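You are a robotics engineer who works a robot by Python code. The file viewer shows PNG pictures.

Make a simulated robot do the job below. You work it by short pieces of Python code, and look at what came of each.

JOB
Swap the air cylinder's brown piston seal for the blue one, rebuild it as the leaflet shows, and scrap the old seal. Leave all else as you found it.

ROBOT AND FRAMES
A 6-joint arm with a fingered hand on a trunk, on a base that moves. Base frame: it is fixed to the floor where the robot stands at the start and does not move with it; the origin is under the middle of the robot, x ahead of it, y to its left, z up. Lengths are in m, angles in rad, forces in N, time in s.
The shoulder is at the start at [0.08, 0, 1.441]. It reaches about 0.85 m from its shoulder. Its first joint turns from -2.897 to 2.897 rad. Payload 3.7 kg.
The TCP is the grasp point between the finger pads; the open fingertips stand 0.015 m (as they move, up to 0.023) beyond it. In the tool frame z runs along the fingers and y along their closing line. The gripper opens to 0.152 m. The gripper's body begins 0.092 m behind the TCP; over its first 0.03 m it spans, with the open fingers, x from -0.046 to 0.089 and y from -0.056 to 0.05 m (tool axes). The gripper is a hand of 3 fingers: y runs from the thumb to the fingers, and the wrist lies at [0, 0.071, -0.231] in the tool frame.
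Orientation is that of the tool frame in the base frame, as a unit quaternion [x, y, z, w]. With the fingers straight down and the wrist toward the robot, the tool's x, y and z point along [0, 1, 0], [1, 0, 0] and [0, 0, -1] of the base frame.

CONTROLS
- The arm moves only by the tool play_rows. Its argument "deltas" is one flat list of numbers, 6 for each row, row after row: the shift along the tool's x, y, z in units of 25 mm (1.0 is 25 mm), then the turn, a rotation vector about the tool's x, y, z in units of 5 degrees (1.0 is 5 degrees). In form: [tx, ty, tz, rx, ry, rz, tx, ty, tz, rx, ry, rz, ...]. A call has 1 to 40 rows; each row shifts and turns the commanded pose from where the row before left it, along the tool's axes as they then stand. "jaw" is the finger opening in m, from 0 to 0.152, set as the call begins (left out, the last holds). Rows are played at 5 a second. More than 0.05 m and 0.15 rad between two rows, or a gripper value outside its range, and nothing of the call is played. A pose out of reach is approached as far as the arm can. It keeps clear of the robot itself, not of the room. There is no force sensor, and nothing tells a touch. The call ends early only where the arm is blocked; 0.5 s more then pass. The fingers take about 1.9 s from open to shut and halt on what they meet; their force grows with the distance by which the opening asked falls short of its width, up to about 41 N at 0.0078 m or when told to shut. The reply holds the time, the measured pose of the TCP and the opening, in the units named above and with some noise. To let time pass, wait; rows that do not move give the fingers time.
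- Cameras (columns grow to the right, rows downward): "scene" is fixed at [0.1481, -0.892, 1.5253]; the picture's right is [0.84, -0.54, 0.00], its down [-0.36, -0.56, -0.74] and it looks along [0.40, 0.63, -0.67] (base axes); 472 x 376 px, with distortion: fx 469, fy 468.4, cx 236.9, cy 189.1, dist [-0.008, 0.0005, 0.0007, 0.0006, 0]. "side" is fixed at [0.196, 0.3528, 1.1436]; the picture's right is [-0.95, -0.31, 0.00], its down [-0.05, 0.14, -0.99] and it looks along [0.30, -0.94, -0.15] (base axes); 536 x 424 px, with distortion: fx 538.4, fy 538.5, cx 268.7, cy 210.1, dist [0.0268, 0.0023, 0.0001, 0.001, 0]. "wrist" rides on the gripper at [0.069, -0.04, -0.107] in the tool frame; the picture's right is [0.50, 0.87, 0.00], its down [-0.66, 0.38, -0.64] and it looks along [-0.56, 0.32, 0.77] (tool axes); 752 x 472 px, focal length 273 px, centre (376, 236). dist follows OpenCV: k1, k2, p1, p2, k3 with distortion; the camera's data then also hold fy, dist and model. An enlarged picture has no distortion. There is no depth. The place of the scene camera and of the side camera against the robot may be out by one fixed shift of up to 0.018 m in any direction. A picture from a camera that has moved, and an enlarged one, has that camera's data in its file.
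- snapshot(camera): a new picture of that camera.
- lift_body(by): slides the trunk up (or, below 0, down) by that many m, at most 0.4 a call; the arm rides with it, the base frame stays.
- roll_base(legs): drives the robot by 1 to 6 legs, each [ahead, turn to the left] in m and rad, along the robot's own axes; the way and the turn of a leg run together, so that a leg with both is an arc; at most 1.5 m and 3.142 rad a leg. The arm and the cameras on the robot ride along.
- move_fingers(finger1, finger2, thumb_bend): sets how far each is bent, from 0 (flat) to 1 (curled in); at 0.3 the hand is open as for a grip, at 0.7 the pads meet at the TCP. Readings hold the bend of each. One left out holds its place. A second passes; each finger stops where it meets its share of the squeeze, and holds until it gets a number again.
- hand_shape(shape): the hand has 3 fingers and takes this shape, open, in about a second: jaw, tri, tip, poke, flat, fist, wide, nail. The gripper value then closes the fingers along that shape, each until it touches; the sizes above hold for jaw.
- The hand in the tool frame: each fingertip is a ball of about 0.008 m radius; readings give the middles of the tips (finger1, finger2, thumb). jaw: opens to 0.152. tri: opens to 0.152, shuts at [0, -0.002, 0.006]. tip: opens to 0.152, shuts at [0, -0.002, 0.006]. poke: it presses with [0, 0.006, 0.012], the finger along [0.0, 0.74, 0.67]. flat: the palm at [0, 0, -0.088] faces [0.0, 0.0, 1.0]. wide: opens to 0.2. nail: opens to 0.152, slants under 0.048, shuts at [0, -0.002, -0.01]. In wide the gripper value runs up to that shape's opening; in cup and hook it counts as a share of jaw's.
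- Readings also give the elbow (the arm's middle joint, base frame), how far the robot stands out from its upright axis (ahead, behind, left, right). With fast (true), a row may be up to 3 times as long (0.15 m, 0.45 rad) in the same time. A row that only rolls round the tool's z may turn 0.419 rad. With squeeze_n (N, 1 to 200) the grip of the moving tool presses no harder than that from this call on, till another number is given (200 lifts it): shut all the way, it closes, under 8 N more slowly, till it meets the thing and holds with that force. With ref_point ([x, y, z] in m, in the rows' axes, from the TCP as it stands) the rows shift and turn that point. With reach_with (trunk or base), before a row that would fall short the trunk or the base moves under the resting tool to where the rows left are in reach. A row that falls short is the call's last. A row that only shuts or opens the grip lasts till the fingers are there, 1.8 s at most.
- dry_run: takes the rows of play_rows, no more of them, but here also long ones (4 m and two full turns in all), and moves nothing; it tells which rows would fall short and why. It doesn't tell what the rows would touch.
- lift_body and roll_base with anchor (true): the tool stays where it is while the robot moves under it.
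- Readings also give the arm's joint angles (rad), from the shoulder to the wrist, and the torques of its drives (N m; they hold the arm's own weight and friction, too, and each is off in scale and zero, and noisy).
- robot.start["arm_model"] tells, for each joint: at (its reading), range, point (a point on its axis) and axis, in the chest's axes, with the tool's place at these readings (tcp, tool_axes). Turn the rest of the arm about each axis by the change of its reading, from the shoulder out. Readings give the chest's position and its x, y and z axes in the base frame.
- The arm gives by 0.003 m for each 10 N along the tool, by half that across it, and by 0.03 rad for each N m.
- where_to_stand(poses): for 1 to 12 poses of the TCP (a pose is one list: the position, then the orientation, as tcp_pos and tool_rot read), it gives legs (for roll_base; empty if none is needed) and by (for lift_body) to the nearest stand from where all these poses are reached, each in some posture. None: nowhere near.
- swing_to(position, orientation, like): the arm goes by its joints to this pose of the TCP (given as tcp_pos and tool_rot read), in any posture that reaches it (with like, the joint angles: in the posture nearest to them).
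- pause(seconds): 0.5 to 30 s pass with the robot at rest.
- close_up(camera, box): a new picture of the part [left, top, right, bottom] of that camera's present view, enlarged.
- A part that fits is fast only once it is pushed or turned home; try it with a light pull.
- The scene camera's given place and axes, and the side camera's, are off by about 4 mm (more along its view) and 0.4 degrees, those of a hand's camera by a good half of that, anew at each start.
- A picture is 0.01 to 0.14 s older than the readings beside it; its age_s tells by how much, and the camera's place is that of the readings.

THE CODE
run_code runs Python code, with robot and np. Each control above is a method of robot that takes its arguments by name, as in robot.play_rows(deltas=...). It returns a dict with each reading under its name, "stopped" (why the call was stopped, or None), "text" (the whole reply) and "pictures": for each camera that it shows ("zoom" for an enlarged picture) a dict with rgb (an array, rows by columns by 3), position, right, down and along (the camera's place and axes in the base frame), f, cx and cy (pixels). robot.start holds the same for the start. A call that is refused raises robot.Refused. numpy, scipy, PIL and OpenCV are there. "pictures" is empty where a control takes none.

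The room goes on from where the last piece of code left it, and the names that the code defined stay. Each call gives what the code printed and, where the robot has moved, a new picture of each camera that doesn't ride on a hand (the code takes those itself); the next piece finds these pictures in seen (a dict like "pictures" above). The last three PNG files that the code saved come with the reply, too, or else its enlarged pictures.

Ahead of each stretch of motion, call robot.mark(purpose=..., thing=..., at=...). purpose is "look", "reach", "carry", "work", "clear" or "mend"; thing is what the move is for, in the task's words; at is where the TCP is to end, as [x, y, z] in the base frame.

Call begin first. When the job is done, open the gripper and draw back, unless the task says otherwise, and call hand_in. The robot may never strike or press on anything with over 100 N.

Request:
begin()

```text
The code runs in /workdir/runs/start0.
time_s: 0.0
tcp_pos: [0.1354, -0.4809, 1.017]
tool_rot: [0.707, 0.707, 0.0, -0.001]
gripper_width: 0.152
shape: jaw
bend: [0.3, 0.3, 0.3]
fingertips: [[0.0729, 0.0412, 0.0057], [-0.0734, 0.0416, 0.0058], [0.0007, -0.0838, 0.0061]]
joint angles: [1.314, 0.667, 0.0, 1.243, -0.749, -1.991, -1.602]
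joint torques: [0.55, 15.12, 0.06, 4.84, -0.51, 0.1, 0.16]
elbow: [0.1435, -0.2341, 1.1938]
trunk travel left (down, up): [-0.801, 0.039]
robot x, y, heading: [-0.0015, -0.0012, -0.0]
stands out: [0.268, 0.268, 0.304, 0.566]
chest position: [-0.0004, -0.0004, 1.4404]
chest axes: [[1.0, 0.0, 0.0], [0.0, 1.0, 0.0002], [0.0, -0.0002, 1.0]]
at 0 s; pictures: scene, side
```

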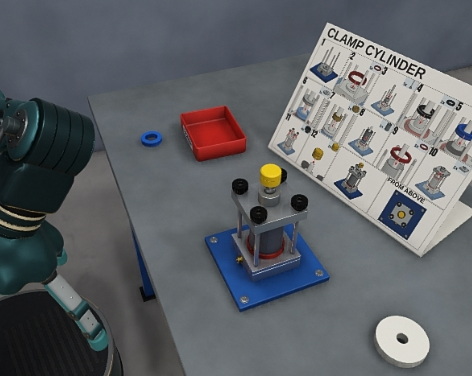

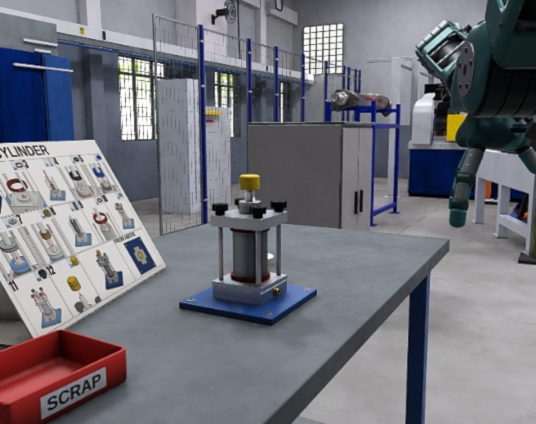

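```python
from PIL import Image
import json
print({k:(v if k!='pictures' else None) for k,v in robot.start.items()})
def save(p,name,scale=1):
    im=Image.fromarray(p['rgb'].astype(np.uint8))
    if scale!=1: im=im.resize((int(im.width*scale),int(im.height*scale)),Image.LANCZOS)
    im.save(name)
r=robot.close_up(camera='scene',box=[262,15,472,260])
z=r['pictures']['zoom']; print({k:v for k,v in z.items() if k!='rgb'}, z['rgb'].shape)
save(z,'leaf.png',2)
r=robot.close_up(camera='scene',box=[195,150,345,320])
z=r['pictures']['zoom']; save(z,'cyl.png',2)
r=robot.close_up(camera='side',box=[170,160,330,330])
z=r['pictures']['zoom']; save(z,'cyl2.png',2)
```

```text
{'stopped': None, 'text': 'time_s: 0.0\ntcp_pos: [0.1354, -0.4809, 1.017]\ntool_rot: [0.707, 0.707, 0.0, -0.001]\ngripper_width: 0.152\nshape: jaw\nbend: [0.3, 0.3, 0.3]\nfingertips: [[0.0729, 0.0412, 0.0057], [-0.0734, 0.0416, 0.0058], [0.0007, -0.0838, 0.0061]]\njoint angles: [1.314, 0.667, 0.0, 1.243, -0.749, -1.991, -1.602]\njoint torques: [0.55, 15.12, 0.06, 4.84, -0.51, 0.1, 0.16]\nelbow: [0.1435, -0.2341, 1.1938]\ntrunk travel left (down, up): [-0.801, 0.039]\nrobot x, y, heading: [-0.0015, -0.0012, -0.0]\nstands out: [0.268, 0.268, 0.304, 0.566]\nchest position: [-0.0004, -0.0004, 1.4404]\nchest axes: [[1.0, 0.0, 0.0], [0.0, 1.0, 0.0002], [0.0, -0.0002, 1.0]]', 'time_s': 0.0, 'tcp_pos': [0.1354, -0.4809, 1.017], 'tool_rot': [0.707, 0.707, 0.0, -0.001], 'gripper_width': 0.152, 'shape': 'jaw', 'bend': [0.3, 0.3, 0.3], 'fingertips': [[0.0729, 0.0412, 0.0057], [-0.0734, 0.0416, 0.0058], [0.0007, -0.0838, 0.0061]], 'joint angles': [1.314, 0.667, 0.0, 1.243, -0.749, -1.991, -1.602], 'joint torques': [0.55, 15.12, 0.06, 4.84, -0.51, 0.1, 0.16], 'elbow': [0.1435, -0.2341, 1.1938], 'trunk travel left (down, up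)': [-0.801, 0.039], 'robot x, y, heading': [-0.0015, -0.0012, -0.0], 'stands out': [0.268, 0.268, 0.304, 0.566], 'chest position': [-0.0004, -0.0004, 1.4404], 'chest axes': [[1.0, 0.0, 0.0], [0.0, 1.0, 0.0002], [0.0, -0.0002, 1.0]], 'pictures': None, 'arm_model': {'at': [1.31353, 0.66706, 0.0, 1.2418, -0.7491, -1.99142, -1.60308], 'range': [[-2.86234, 2.86234], [-1.15192, 2.16421], [0.0, 0.0], [0.03491, 2.56563], [-2.86234, 2.86234], [-2.00713, 0.95993], [-3.00197, 3.00197]], 'point': [[0.08, 0.0003, 0.0983], [0.08, 0.0002, 0.0001], [0.0961, -0.061, -0.0804], [0.1407, -0.2307, -0.2463], [0.1638, -0.3183, -0.2516], [0.2065, -0.4807, -0.1925], [0.1615, -0.4807, -0.2462]], 'axis': [[0.0, -0.0002, -1.0], [-0.9671, -0.2544, 0.0001], [0.0, 0.0, 0.0], [-0.9671, -0.2544, 0.0001], [0.24, -0.9123, 0.332], [-0.7657, 0.0323, 0.6424], [-0.6427, -0.0003, -0.7661]], 'slides': [False, False, False, False, False, False, False], 'tcp': [0.1358, -0.4807, -0.4231], 'tool_axes': [[-0.0001, 1.0, -0.0003], [1.0, 0.0001, 0.0001], [0.0001, -0.0003, -1.0]]}}
{'position': array([ 0.1481, -0.892 ,  1.5253]), 'right': array([ 0.8397, -0.5431,  0.    ]), 'down': array([-0.3625, -0.5605, -0.7446]), 'along': array([ 0.4043,  0.6252, -0.6675]), 'f': 717.7, 'cx': 106.6, 'cy': 267.6, 'age_s': 0.101} (376, 472, 3)
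at 0 s; pictures: leaf.png, cyl.png, cyl2.png
```

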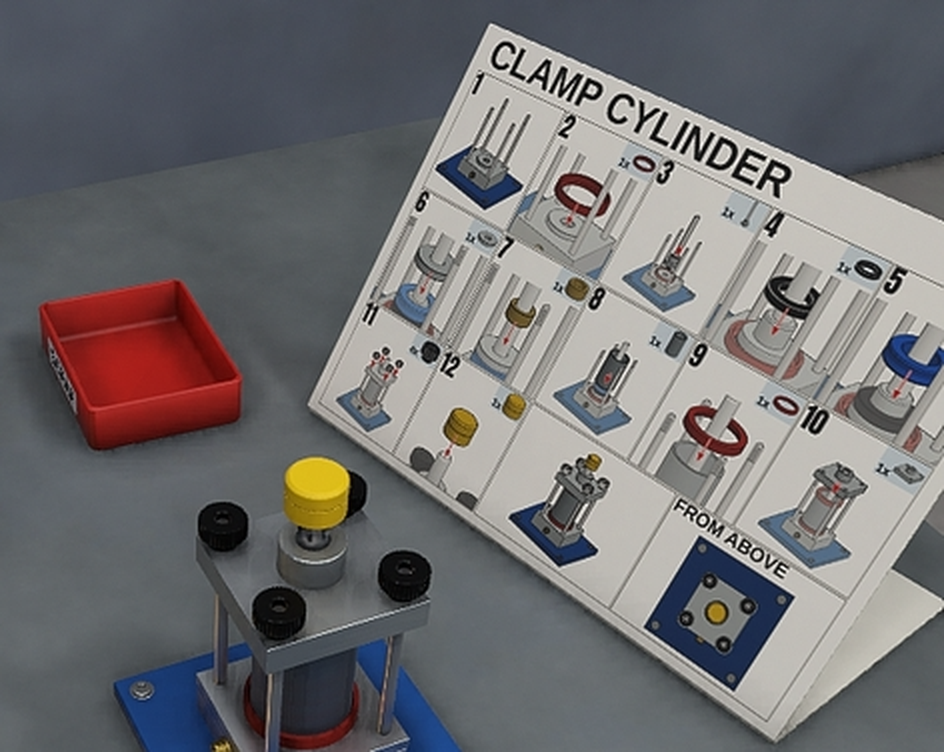

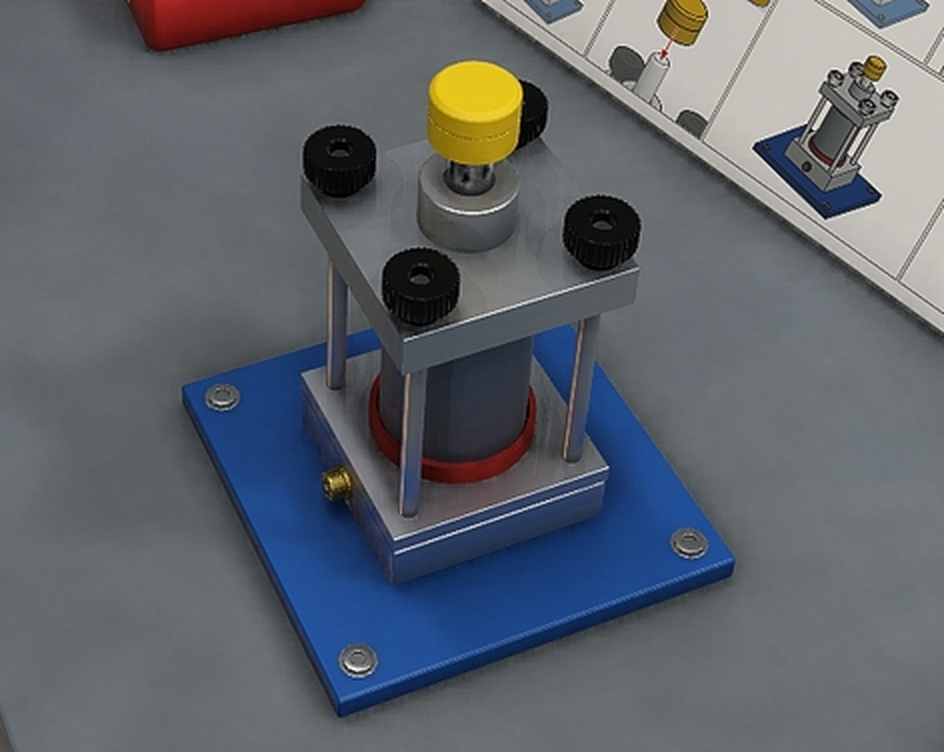

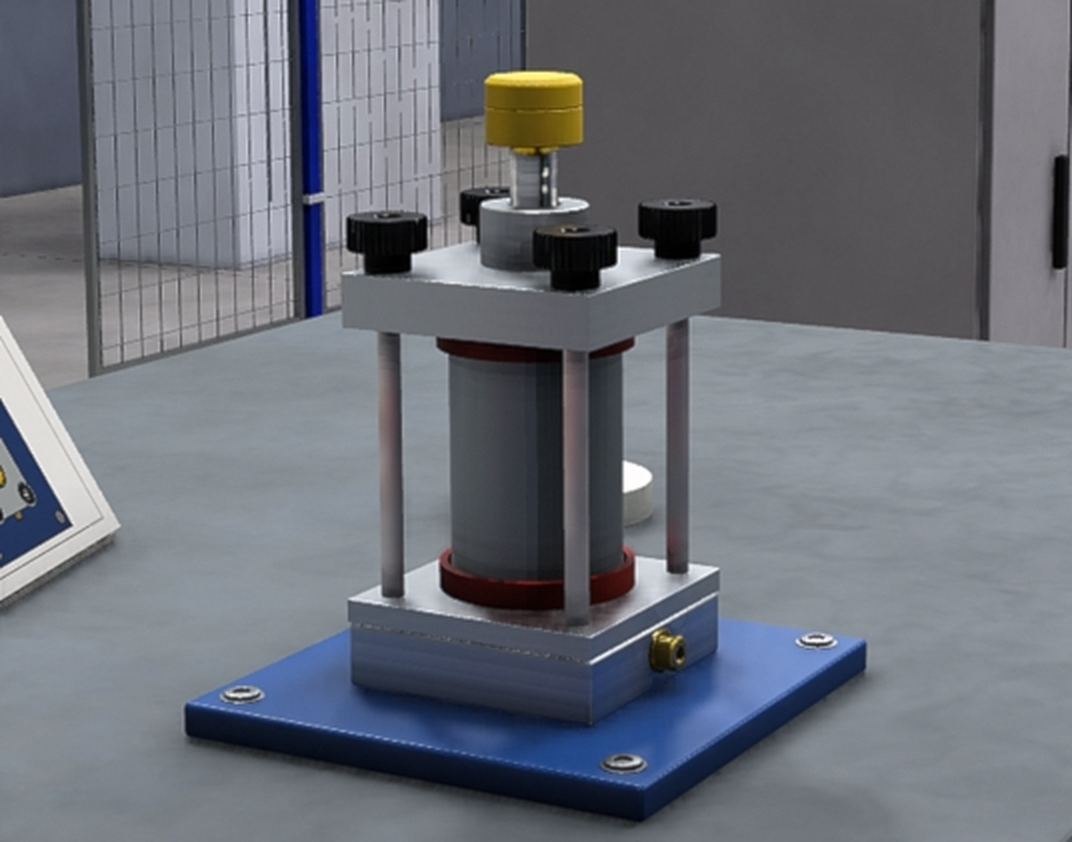

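```python
def zoom(cam,box,name=None,scale=2):
    z=robot.close_up(camera=cam,box=box)['pictures']['zoom']
    if name: save(z,name,scale)
    return z
zoom('scene',[300,40,400,120],'a.png',2.5)
zoom('scene',[372,60,472,160],'b.png',2.5)
zoom('scene',[270,85,370,175],'c.png',2.5)
```

```text
at 0 s; pictures: a.png, b.png, c.png
```

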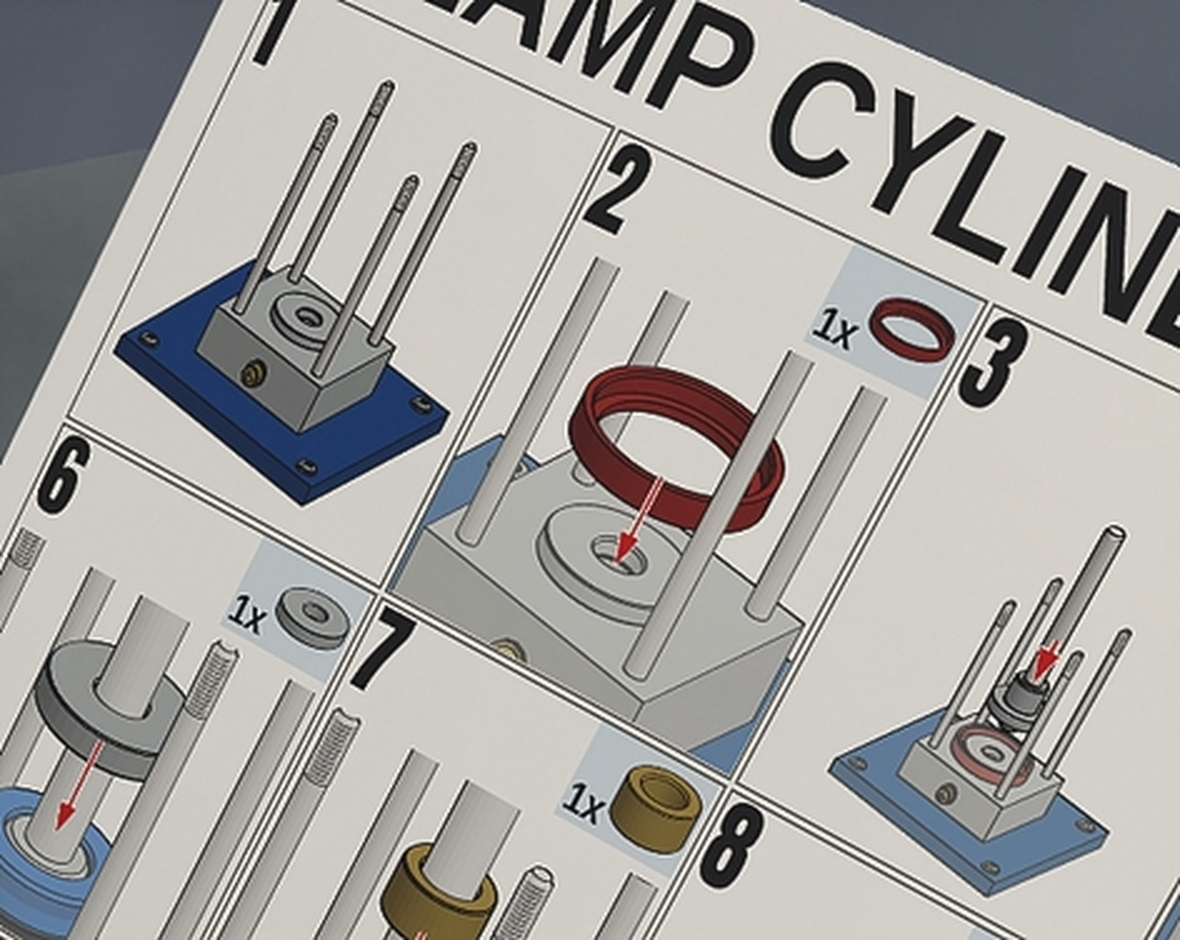

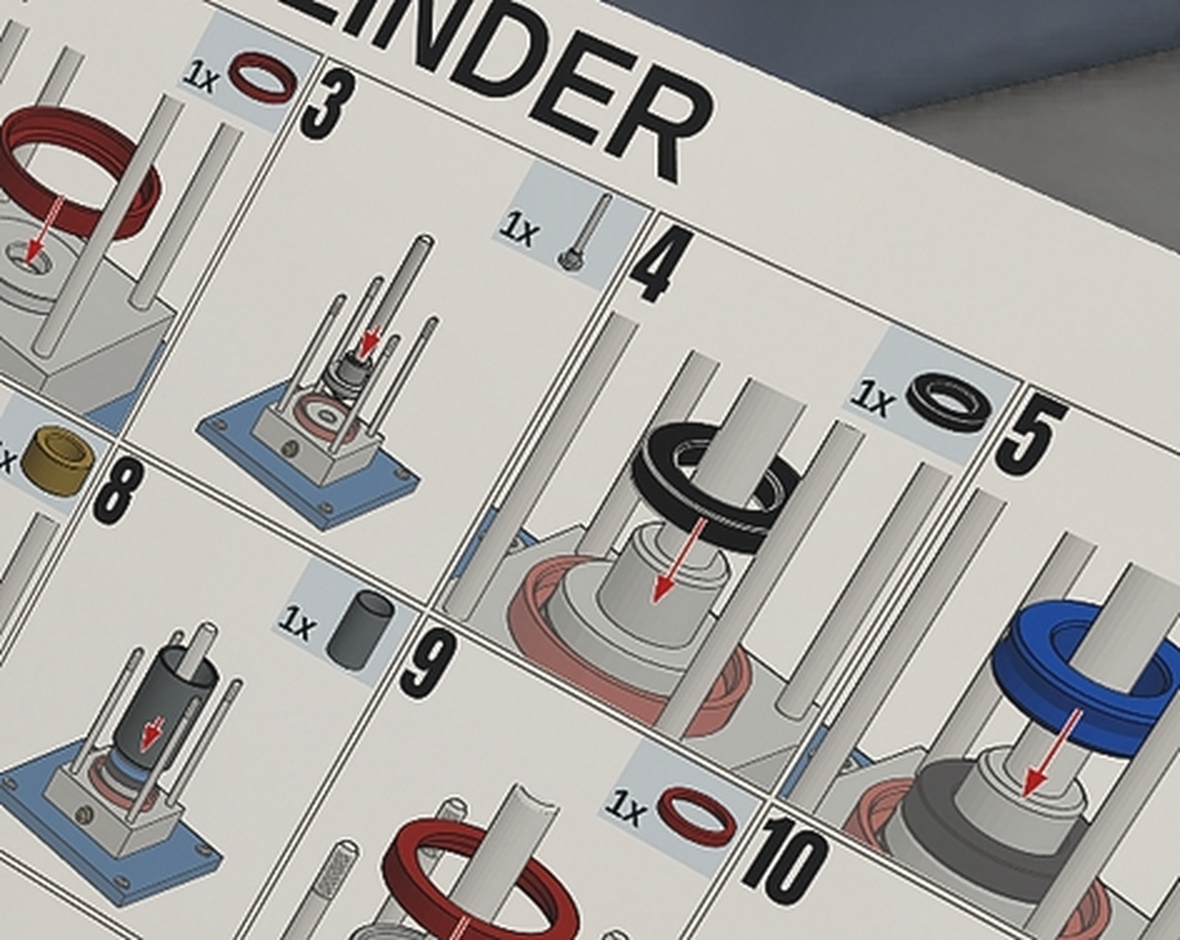

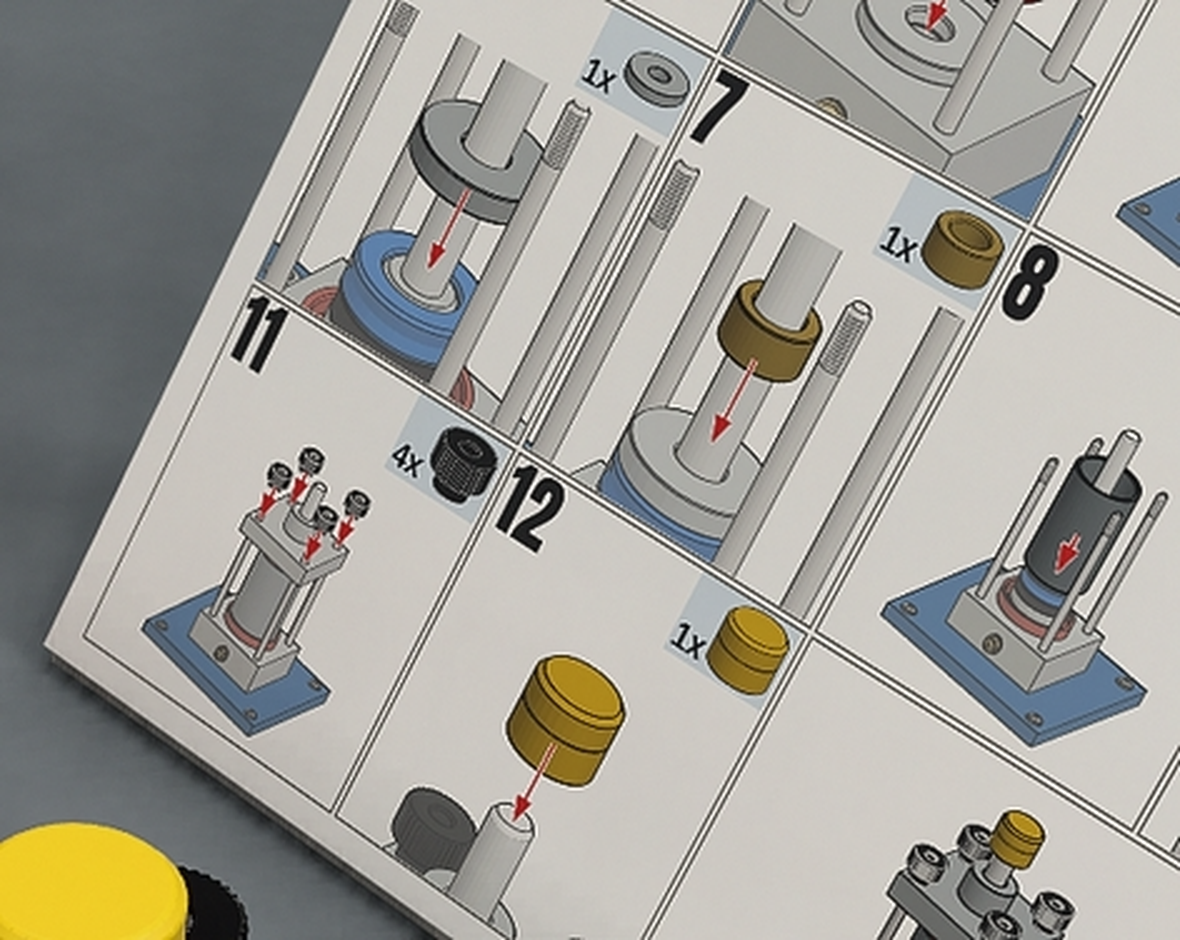

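```python
zoom('scene',[372,130,472,210],'a.png',2.5)
zoom('scene',[325,150,445,250],'b.png',2.5)
zoom('side',[0,135,170,345],'c.png',2.5)
```

```text
at 0 s; pictures: a.png, b.png, c.png
```

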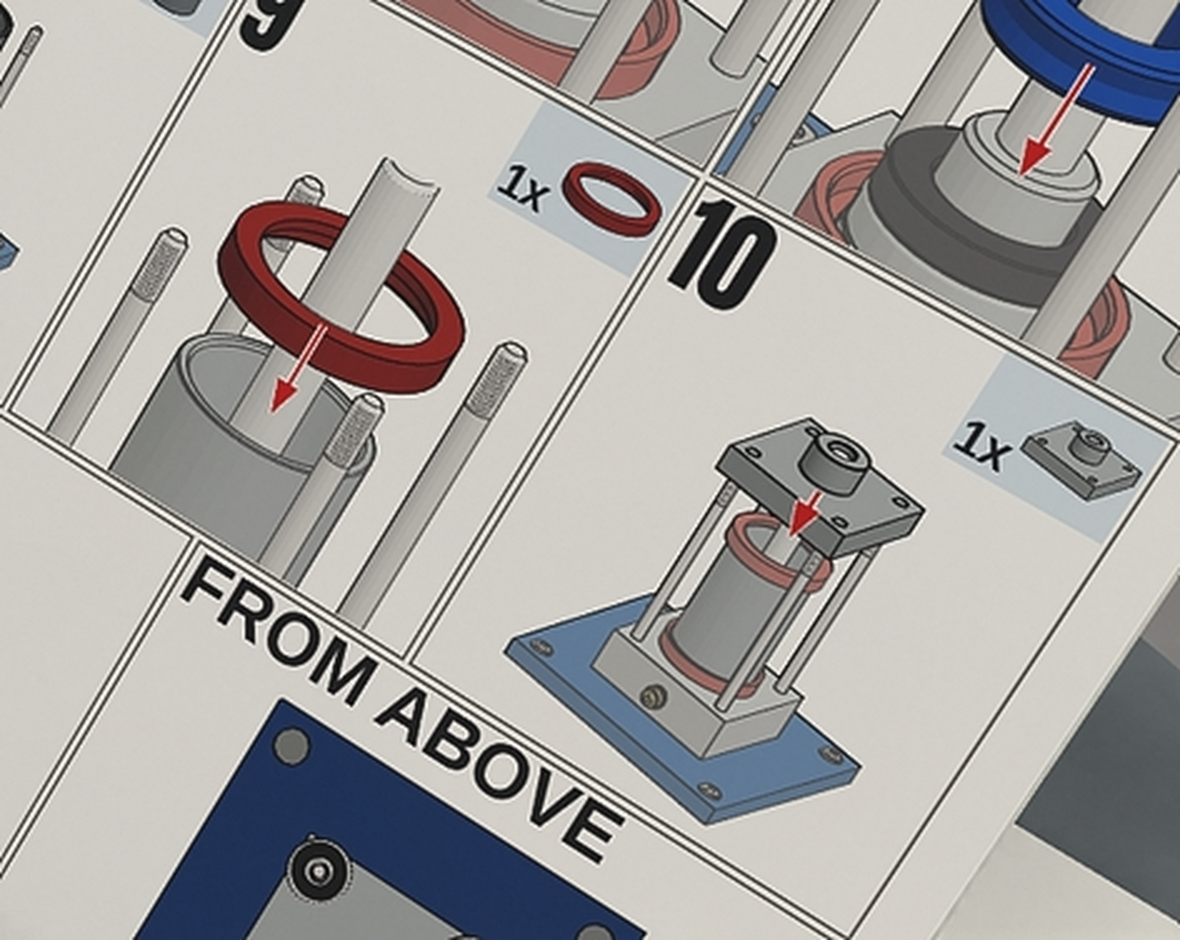

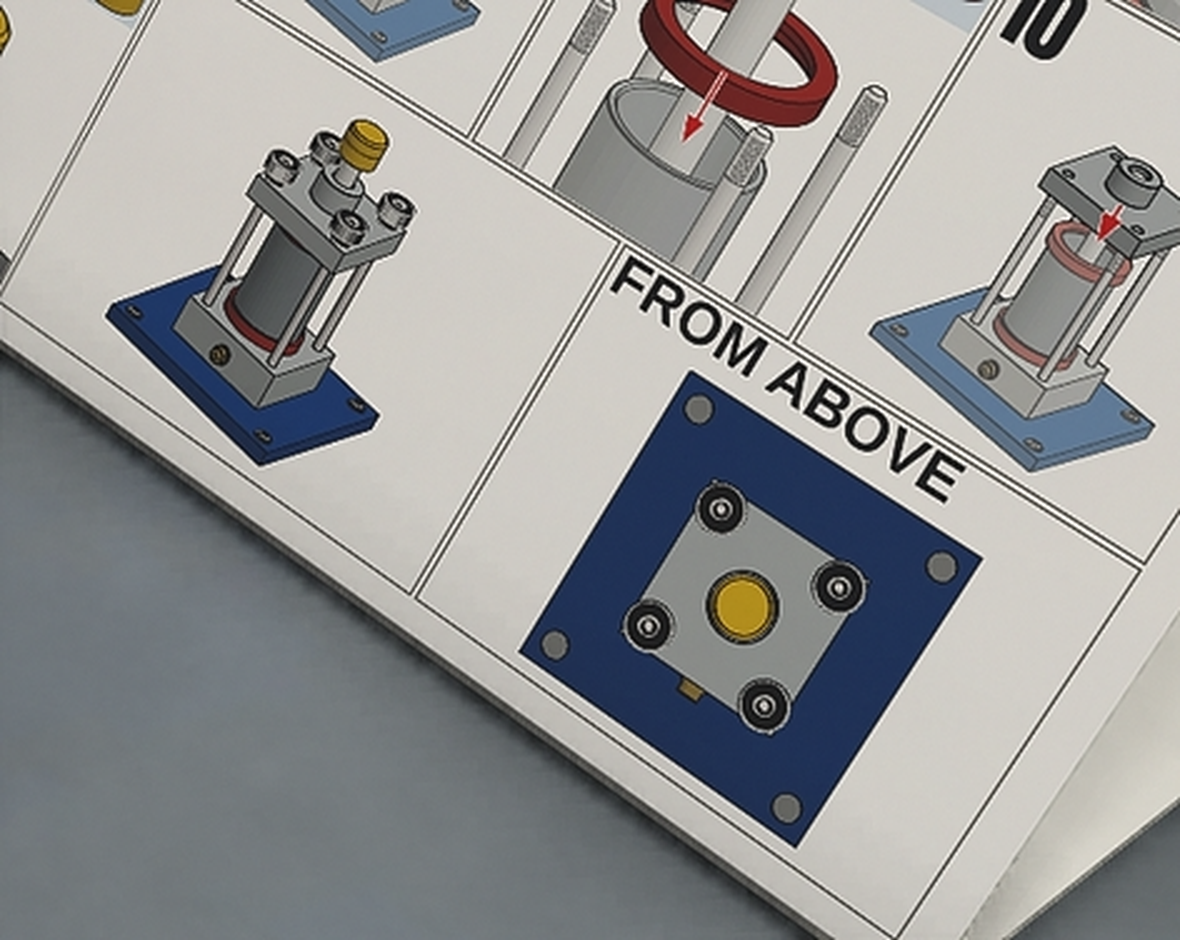

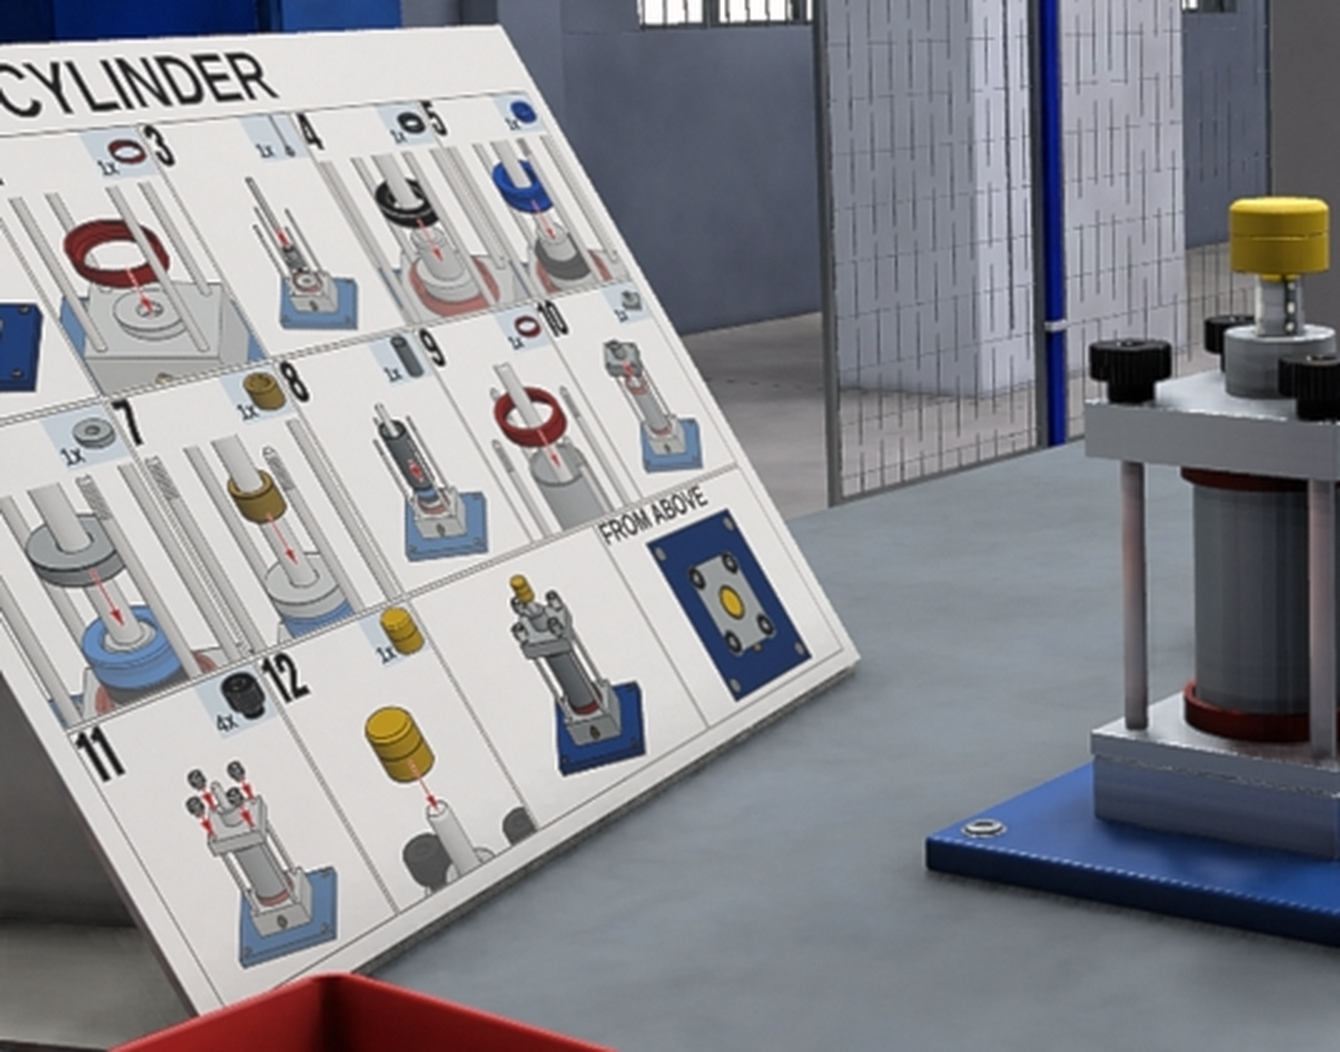

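```python
zoom('scene',[125,90,255,180],'a.png',2.5)
zoom('scene',[362,305,442,376],'b.png',2)
w=robot.snapshot(camera='wrist'); print(w['pictures'].keys()); p=w['pictures']['wrist']; save(p,'c.png',1.5); print({k:v for k,v in p.items() if k!='rgb'})
```

```text
dict_keys(['wrist'])
{'position': array([ 0.0987, -0.4115,  1.1238]), 'right': array([ 0.8656,  0.5007, -0.0009]), 'down': array([ 0.3834, -0.6615,  0.6447]), 'along': array([ 0.3222, -0.5583, -0.7645]), 'f': 272.9, 'cx': 376.0, 'cy': 236.0, 'age_s': 0.033}
at 0 s; pictures: a.png, b.png, c.png
```

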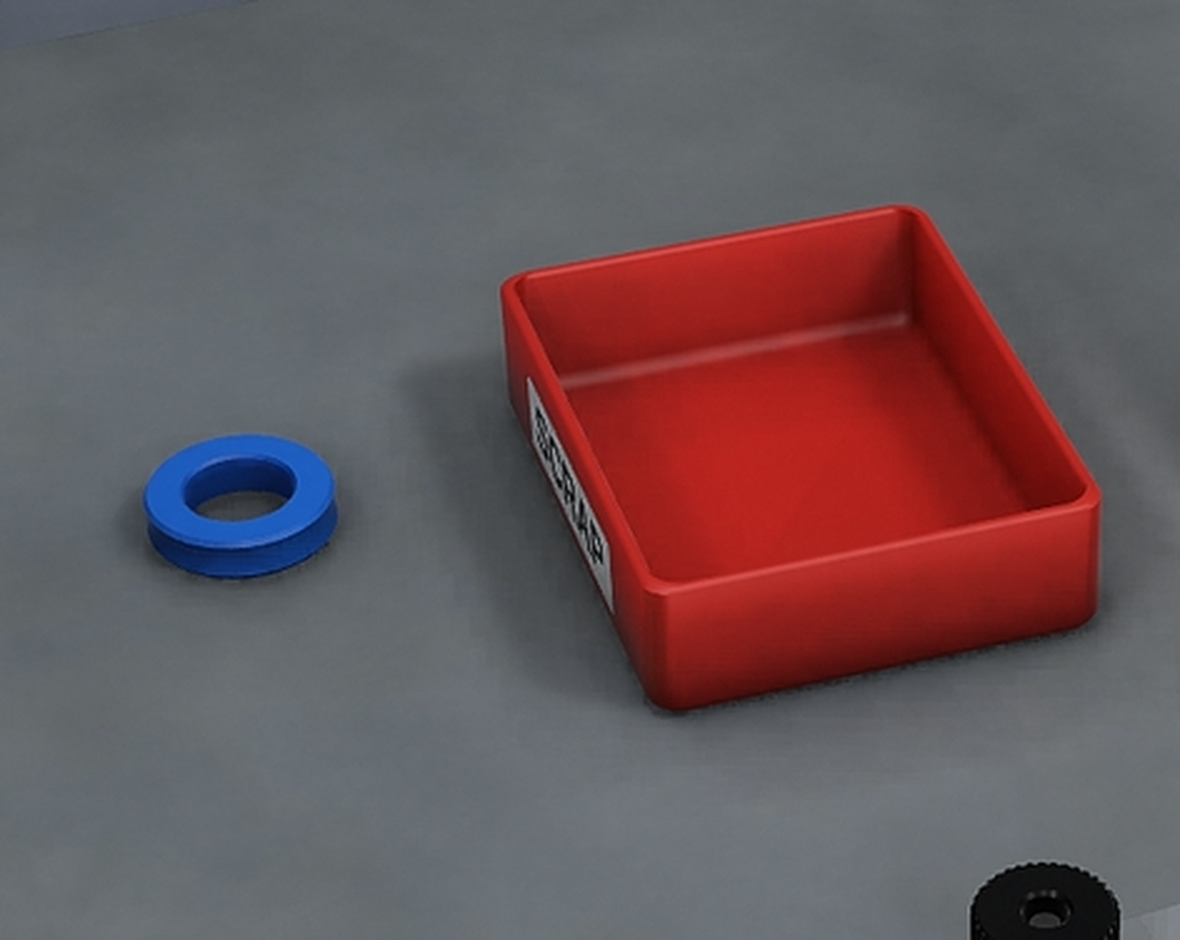

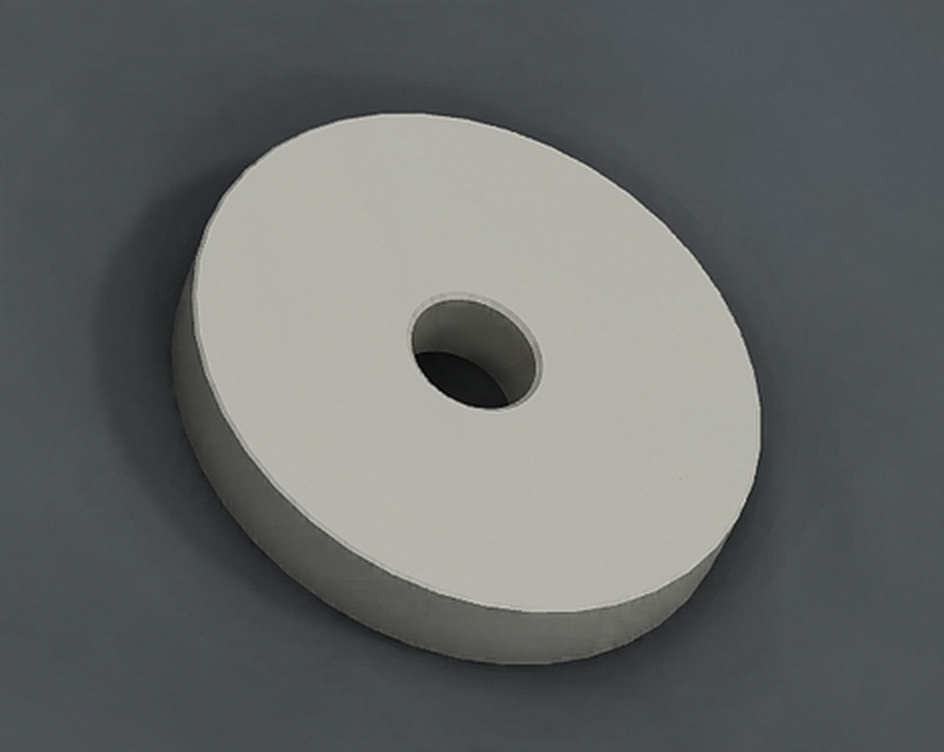

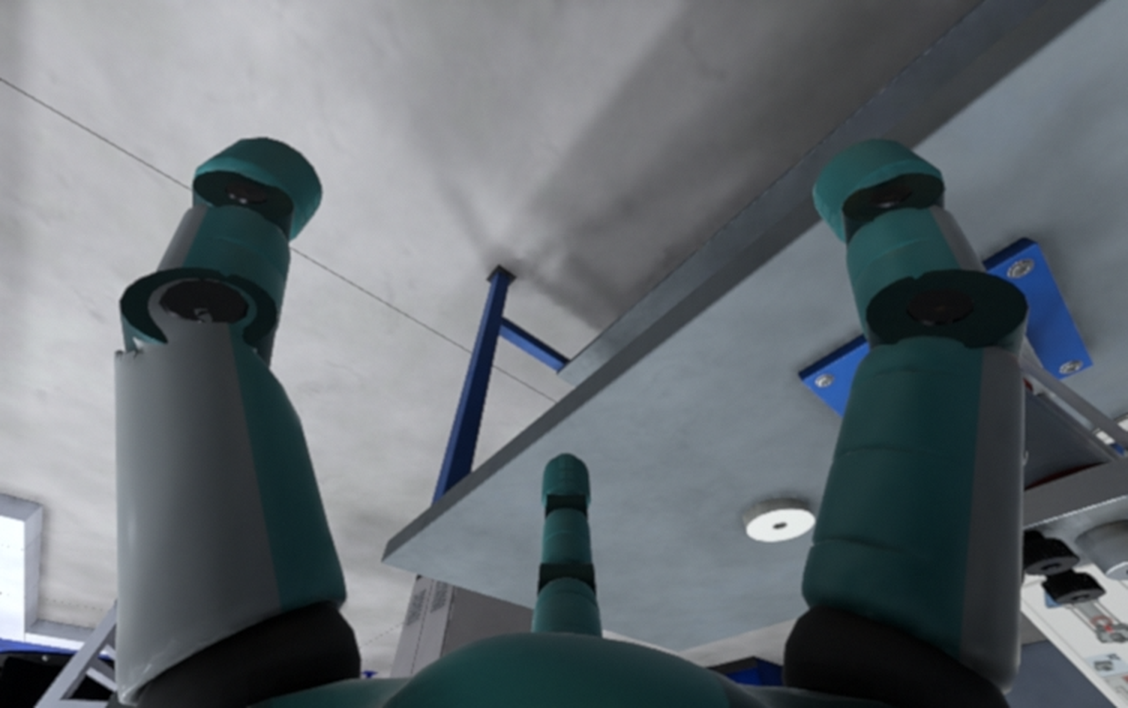

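```python
import cv2, time
from scipy.spatial.transform import Rotation as Rot
from scipy.optimize import least_squares
SZ={'scene':(472,376),'side':(536,424),'wrist':(752,472)}
K0={'scene':(469,236.9,189.1),'side':(538.4,268.7,210.1),'wrist':(272.9,376,236)}
def mosaic(cam,box,s=6):
    W,H=SZ[cam]; f0,cx0,cy0=K0[cam]
    l,t,r,b=box
    w=int((r-l)*s); h=int((b-t)*s)
    F=f0*s; CX=(cx0-l)*s; CY=(cy0-t)*s
    acc=np.zeros((h,w,3)); wt=np.zeros((h,w))
    tw,th=W/s,H/s
    nx=max(1,int(np.ceil((r-l+4-tw)/(tw*0.85)))+1); ny=max(1,int(np.ceil((b-t+4-th)/(th*0.85)))+1)
    xs=np.linspace(l-2,r+2-tw,nx) if nx>1 else [(l+r-tw)/2]
    ys=np.linspace(t-2,b+2-th,ny) if ny>1 else [(t+b-th)/2]
    for x in xs:
        for y in ys:
            x=min(max(x,0),W-tw); y=min(max(y,0),H-th)
            z=robot.close_up(camera=cam,box=[float(x),float(y),float(x+tw),float(y+th)])['pictures']['zoom']
            k=F/z['f']
            M=np.array([[k,0,CX-k*z['cx']],[0,k,CY-k*z['cy']]])
            M[:,2]+= (k-1)*0.5
            hh,ww=z['rgb'].shape[:2]
            m=np.minimum(np.minimum(np.arange(ww)+1,ww-np.arange(ww))[None,:],np.minimum(np.arange(hh)+1,hh-np.arange(hh))[:,None]).astype(np.float32)
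            m=np.minimum(m,20)
            mw=cv2.warpAffine(m,M,(w,h))
            acc+=cv2.warpAffine(z['rgb'].astype(np.float32),M,(w,h),borderMode=cv2.BORDER_REPLICATE)*mw[...,None]; wt+=mw
    out=dict(z); out.update(rgb=np.clip(acc/np.maximum(wt,1e-6)[...,None],0,255).astype(np.uint8),f=F,cx=CX,cy=CY,cam=cam)
    return out
t0=time.time()
S0=mosaic('scene',[195,155,340,320]); save(S0,'a.png')
D0=mosaic('side',[170,165,325,330]); save(D0,'b.png')
print(time.time()-t0, {k:v for k,v in S0.items() if k!='rgb'},{k:v for k,v in D0.items() if k!='rgb'})
for bx in ([200,150,278.67,212.67],[196.67,157.67,275.33,220.33]):
    z=robot.close_up(camera='scene',box=bx)['pictures']['zoom']; print(z['f'],z['cx'],z['cy'],(236.9-bx[0])*6,(189.1-bx[1])*6)
```

```text
14.079299926757812 {'position': array([ 0.1481, -0.892 ,  1.5253]), 'right': array([ 0.8397, -0.5431,  0.    ]), 'down': array([-0.3625, -0.5605, -0.7446]), 'along': array([ 0.4043,  0.6252, -0.6675]), 'f': 2814, 'cx': 251.40000000000003, 'cy': 204.59999999999997, 'age_s': 0.101, 'cam': 'scene'} {'position': array([0.196 , 0.3528, 1.1436]), 'right': array([-0.9515, -0.3075,  0.    ]), 'down': array([-0.0464,  0.1436, -0.9886]), 'along': array([ 0.304 , -0.9406, -0.1509]), 'f': 3230.3999999999996, 'cx': 592.1999999999999, 'cy': 270.59999999999997, 'age_s': 0.098, 'cam': 'side'}
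2809.0 221.4 234.7 221.40000000000003 234.59999999999997
2814.9 241.5 188.8 241.3800000000001 188.58000000000004
at 0 s; pictures: a.png, b.png
```

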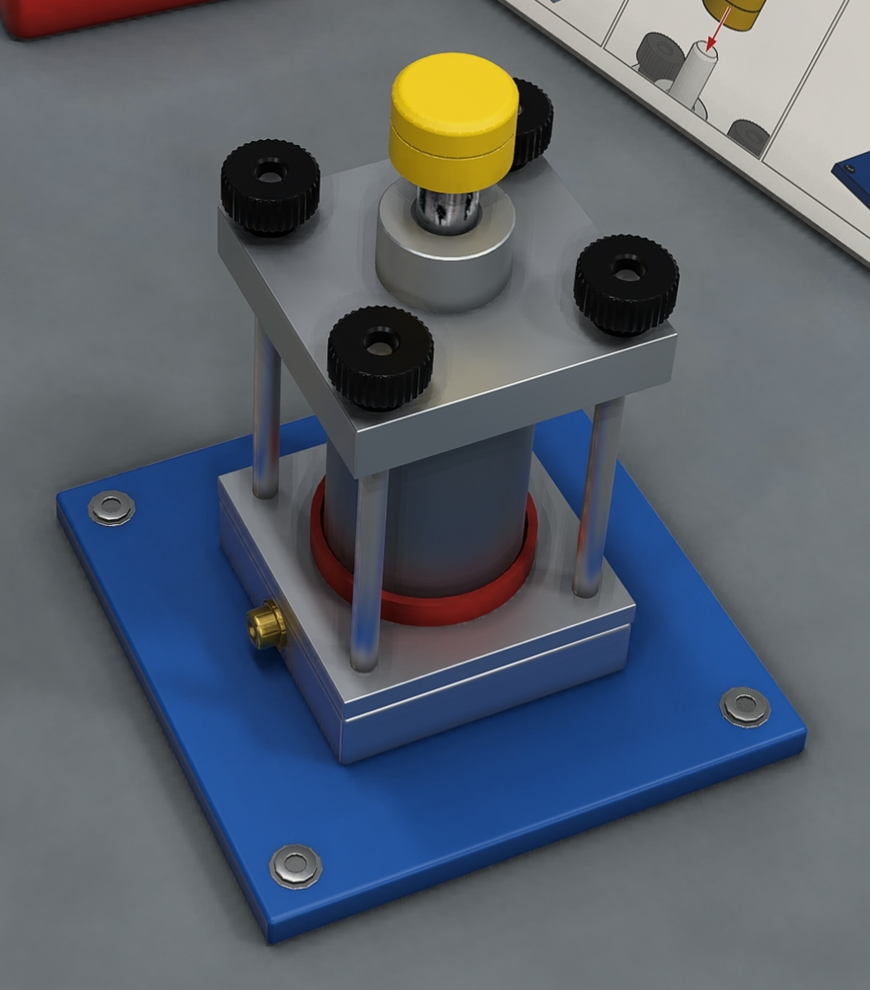

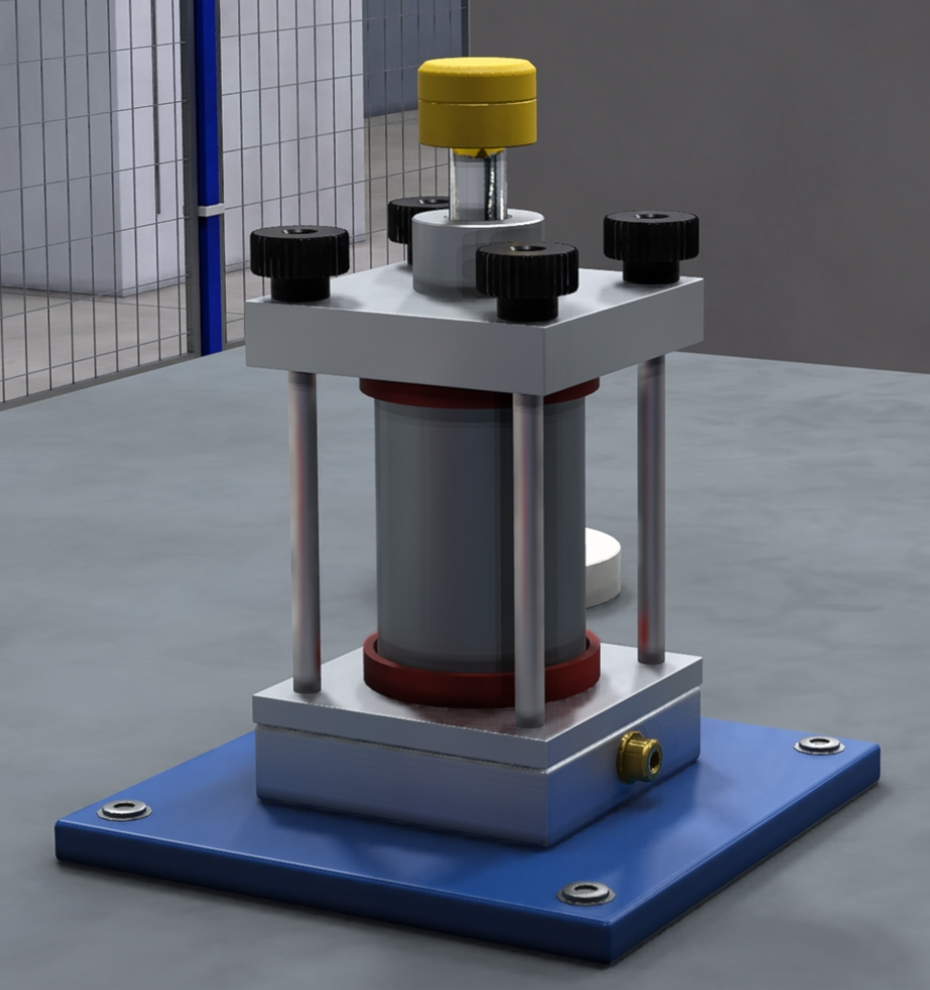

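```python
def camR(p):
    R=np.array([p['right'],p['down'],p['along']],float)
    u,s,vt=np.linalg.svd(R); return u@vt
def proj(p,X,d=None):
    X=np.atleast_2d(X); R=camR(p); c=np.array(p['position'],float)
    if d is not None:
        c=c+d[:3]; R=R@Rot.from_rotvec(d[3:6]).as_matrix().T
    q=(X-c)@R.T
    return np.c_[p['cx']+p['f']*q[:,0]/q[:,2], p['cy']+p['f']*q[:,1]/q[:,2]]
def ray(p,uv,d=None):
    R=camR(p); c=np.array(p['position'],float)
    if d is not None:
        c=c+d[:3]; R=R@Rot.from_rotvec(d[3:6]).as_matrix().T
    v=R.T@np.array([(uv[0]-p['cx'])/p['f'],(uv[1]-p['cy'])/p['f'],1]); return c,v/np.linalg.norm(v)
def onz(p,uv,z,d=None):
    c,v=ray(p,uv,d); return c+v*(z-c[2])/v[2]
obsS=[('bt',-1,1,57,494),('bt',-1,-1,271,925),('bt',1,-1,806,730),('bb',-1,-1,271,944),('bb',1,-1,803,751),
('gt',-1,1,218,476),('gt',-1,-1,345,703),('gt',1,-1,635,604),
('tt',-1,1,219,207),('tt',-1,-1,357,432),('tt',1,-1,677,334),('tb',-1,1,218,252),('tb',-1,-1,357,479),('tb',1,-1,671,380),
('n',-1,1,270,170),('n',-1,-1,381,340),('n',1,-1,627,266),('y',0,0,456,90),
('s',-1,1,111,504),('s',-1,-1,295,863),('s',1,-1,745,703)]
obsD=[('bt',1,1,55,823),('bt',-1,1,611,925),('bt',-1,-1,880,744),('bb',1,1,57,860),('bb',-1,1,610,965),('bb',-1,-1,879,779),
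('gt',1,1,252,695),('gt',-1,1,547,741),('gt',-1,-1,703,657),
('tt',1,1,245,303),('tt',-1,1,545,327),('tt',-1,-1,704,278),('tb',1,1,247,366),('tb',-1,1,545,396),('tb',-1,-1,703,341),
('n',1,1,300,231),('n',-1,1,528,248),('n',-1,-1,651,216),('y',0,0,477,62),
('s',1,1,124,805),('s',-1,1,586,888),('s',-1,-1,819,741)]
names=['cx','cy','yaw','z0','hb','zb','hg','zg','ht','ztb','ztt','hn','zn','zy','hs','zs']
x0=np.array([0.48,-0.39,0,0.86,0.075,0.01,0.04,0.04,0.04,0.12,0.135,0.032,0.15,0.19,0.06,0.012])
def mpt(P,k,a,b):
    h,z={'bt':(P['hb'],P['zb']),'bb':(P['hb'],0),'gt':(P['hg'],P['zg']),'tt':(P['ht'],P['ztt']),'tb':(P['ht'],P['ztb']),'n':(P['hn'],P['zn']),'y':(0,P['zy']),'s':(P['hs'],P['zs'])}[k]
    c,s=np.cos(P['yaw']),np.sin(P['yaw'])
    return np.array([P['cx']+h*(a*c-b*s),P['cy']+h*(a*s+b*c),P['z0']+z])
def res(x):
    P=dict(zip(names,x)); dS=x[16:22]; dD=x[22:28]; r=[]
    for p,obs,d in((S0,obsS,dS),(D0,obsD,dD)):
        for k,a,b,u,v in obs: r+=list((proj(p,mpt(P,k,a,b),d)[0]-[u,v])/1.5)
    r+=list(dS[:3]/0.004)+list(dS[3:]/0.005)+list(dD[:3]/0.004)+list(dD[3:]/0.005)
    return np.array(r)
s=least_squares(res,np.r_[x0,np.zeros(12)]); print(dict(zip(names,s.x.round(4)))); print(s.x[16:].round(4)); print((s.fun*1.5).round(1))
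P=dict(zip(names,s.x)); dS=s.x[16:22]; dD=s.x[22:28]
```

```text
{'cx': np.float64(0.4929), 'cy': np.float64(-0.4654), 'yaw': np.float64(-0.1757), 'z0': np.float64(0.8592), 'hb': np.float64(0.0842), 'zb': np.float64(0.0102), 'hg': np.float64(0.0457), 'zg': np.float64(0.0411), 'ht': np.float64(0.0457), 'ztb': np.float64(0.1322), 'ztt': np.float64(0.1496), 'hn': np.float64(0.0349), 'zn': np.float64(0.168), 'zy': np.float64(0.2117), 'hs': np.float64(0.071), 'zs': np.float64(0.0133)}
[ 0.0012 -0.0008 -0.0025 -0.0062 -0.0052 -0.003  -0.0012  0.0008  0.0025
 -0.0001 -0.0028  0.0006]
[-0.3  0.3 -0.5 -1.9  1.4 -0.7 -1.   0.4 -0.5 -0.  -0.   0.3 -0.4 -0.1
  1.1  0.2 -0.9 -0.5  0.7  0.2  0.2 -0.1  0.1  1.2 -1.6  0.3 -1.   0.7
  0.9 -0.1  0.4  0.3  0.6  0.9 -0.6 -1.   0.2  0.7  0.8 -0.6  0.5 -0.2
  0.2  0.5 -1.3  0.1 -0.5  1.  -0.8 -0.1 -0.2 -0.1  0.2 -0.2  0.5  0.2
  0.1 -0.2 -0.5 -0.2  0.3 -1.3 -0.   0.8 -0.8  0.9 -0.5 -0.2  0.3 -0.9
  0.  -0.6  0.3 -0.1  0.2 -0.2  0.2 -0.4  0.3  0.8  0.3  0.7  1.4  0.1
  0.4 -0.8  0.4 -0.3 -0.9 -1.9 -1.6 -0.9 -0.4  0.3  0.9 -0.  -0.9  0.2]
at 0 s; pictures: none, as the robot has not moved
```

```python
AM=robot.start['arm_model']
q_at=np.array(AM['at']); JP=np.array(AM['point']); JA=np.array(AM['axis']); JR=np.array(AM['range'])
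R_at=np.array(AM['tool_axes']).T; p_at=np.array(AM['tcp'])
u_,_,v_=np.linalg.svd(R_at); R_at=u_@v_
IDX=[0,1,3,4,5,6]
def fk(q,full=False):
    R=np.eye(3); t=np.zeros(3); pts=[]; axs=[]
    for i in IDX:
        a=JA[i]/np.linalg.norm(JA[i])
        pts.append(R@JP[i]+t); axs.append(R@a)
        Ri=Rot.from_rotvec(a*(q[i]-q_at[i])).as_matrix()
        ti=JP[i]-Ri@JP[i]
        t=R@ti+t; R=R@Ri
    if full: return R@p_at+t,R@R_at,np.array(pts),np.array(axs)
    return R@p_at+t,R@R_at
def ik(p,R,q0,chest=np.array([0,0,1.4404]),head=0.0,it=60):
    Rc=Rot.from_euler('z',head).as_matrix()
    p=Rc.T@(np.array(p)-chest); R=Rc.T@R
    q=np.array(q0,float)
    for k in range(it):
        pp,RR,pts,axs=fk(q,True)
        e=np.r_[p-pp,0.3*Rot.from_matrix(R@RR.T).as_rotvec()]
        if np.linalg.norm(e)<1e-5: break
        J=np.r_[np.cross(axs,pp-pts).T,0.3*axs.T]
        dq=J.T@np.linalg.solve(J@J.T+1e-5*np.eye(6),e)
        m=np.abs(dq).max()
        if m>0.3: dq*=0.3/m
        q[IDX]+=dq; q=np.clip(q,JR[:,0],JR[:,1])
    return q,np.linalg.norm(e)
R0=np.array([[0,1,0],[1,0,0],[0,0,-1.]]).T
def Rdown(yaw_deg): return Rot.from_euler('z',yaw_deg,degrees=True).as_matrix()@R0
q0=np.array(robot.start['joint angles'])
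def yawscan(p,chest=np.array([0,0,1.4404]),head=0,verbose=False,y0=0):
    q=q0.copy()
    ps=fk(q0)[0]+np.array([0,0,1.4404])
    for a in np.linspace(0,1,10): q,e=ik(ps+(np.array(p)-ps)*a,Rdown(y0*a),q,chest,head)
    out={}
    if e>1e-3: return None
    for sg in(1,-1):
        qq=q.copy()
        for y in range(y0,y0+sg*361,sg*5):
            qn,e=ik(p,Rdown(y),qq,chest,head)
            if e>1e-3 or np.abs(qn-qq).max()>0.6: break
            qq=qn; out[y]=qn
    ks=sorted(out)
    if verbose:
        for k in ks[::3]: print(k,out[k].round(2))
    return ks[0],ks[-1]
print(yawscan([0.493,-0.465,1.02],verbose=True))
for z in (0.87,0.95,1.1,1.2): print(z,yawscan([0.493,-0.465,z]))
```

```text
None
0.87 None
0.95 None
1.1 None
1.2 None
at 0 s; pictures: none, as the robot has not moved
```

```python
sc=robot.snapshot(camera='scene')['pictures']['scene']; sd=robot.snapshot(camera='side')['pictures']['side']
z0=P['z0']
for n,uv,z in [('edge far corner',(88,96),z0),('edge near',(186,375),z0),('far edge',(300,59),z0),('blue seal',(151.5,137),z0+0.01),('white',(401.7,338.5),z0+0.015),
  ('bin a',(181,114),z0+.035),('bin b',(226,106),z0+.035),('bin c',(246,137),z0+.035),('bin d',(197,148),z0+.035),('leaf L',(268,147),z0),('leaf R',(421,257),z0)]:
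    print(n,onz(sc,uv,z,dS).round(3))
for n,uv in [('corner',(449,238)),('near edge',(266,424)),('far edge',(210,223))]:
    print(n,onz(sd,uv,z0,dD).round(3))
def tri(views):
    A=np.zeros((3,3)); b=np.zeros(3)
    for c,v in views:
        M=np.eye(3)-np.outer(v,v); A+=M; b+=M@c
    X=np.linalg.solve(A,b); return X,[np.linalg.norm(np.cross(X-c,v)) for c,v in views]
print('leaf top right side', onz(sd,(97,140),z0+0.22,dD))
save(sc,'a.png',2); save(sd,'b.png',2)
```

```text
edge far corner [0.422 0.253 0.859]
edge near [ 0.27  -0.579  0.859]
far edge [1.043 0.117 0.859]
blue seal [ 0.479 -0.024  0.869]
white [ 0.573 -0.714  0.874]
bin a [ 0.568 -0.009  0.894]
bin b [ 0.68  -0.037  0.894]
bin c [ 0.649 -0.173  0.894]
bin d [ 0.534 -0.149  0.894]
leaf L [ 0.698 -0.194  0.859]
leaf R [ 0.738 -0.615  0.859]
corner [ 0.172 -1.118  0.859]
near edge [ 0.349 -0.113  0.859]
far edge [ 0.87  -1.142  0.859]
leaf top right side [ 2.21598392 -2.47993991  1.07919824]
at 0 s; pictures: a.png, b.png
```

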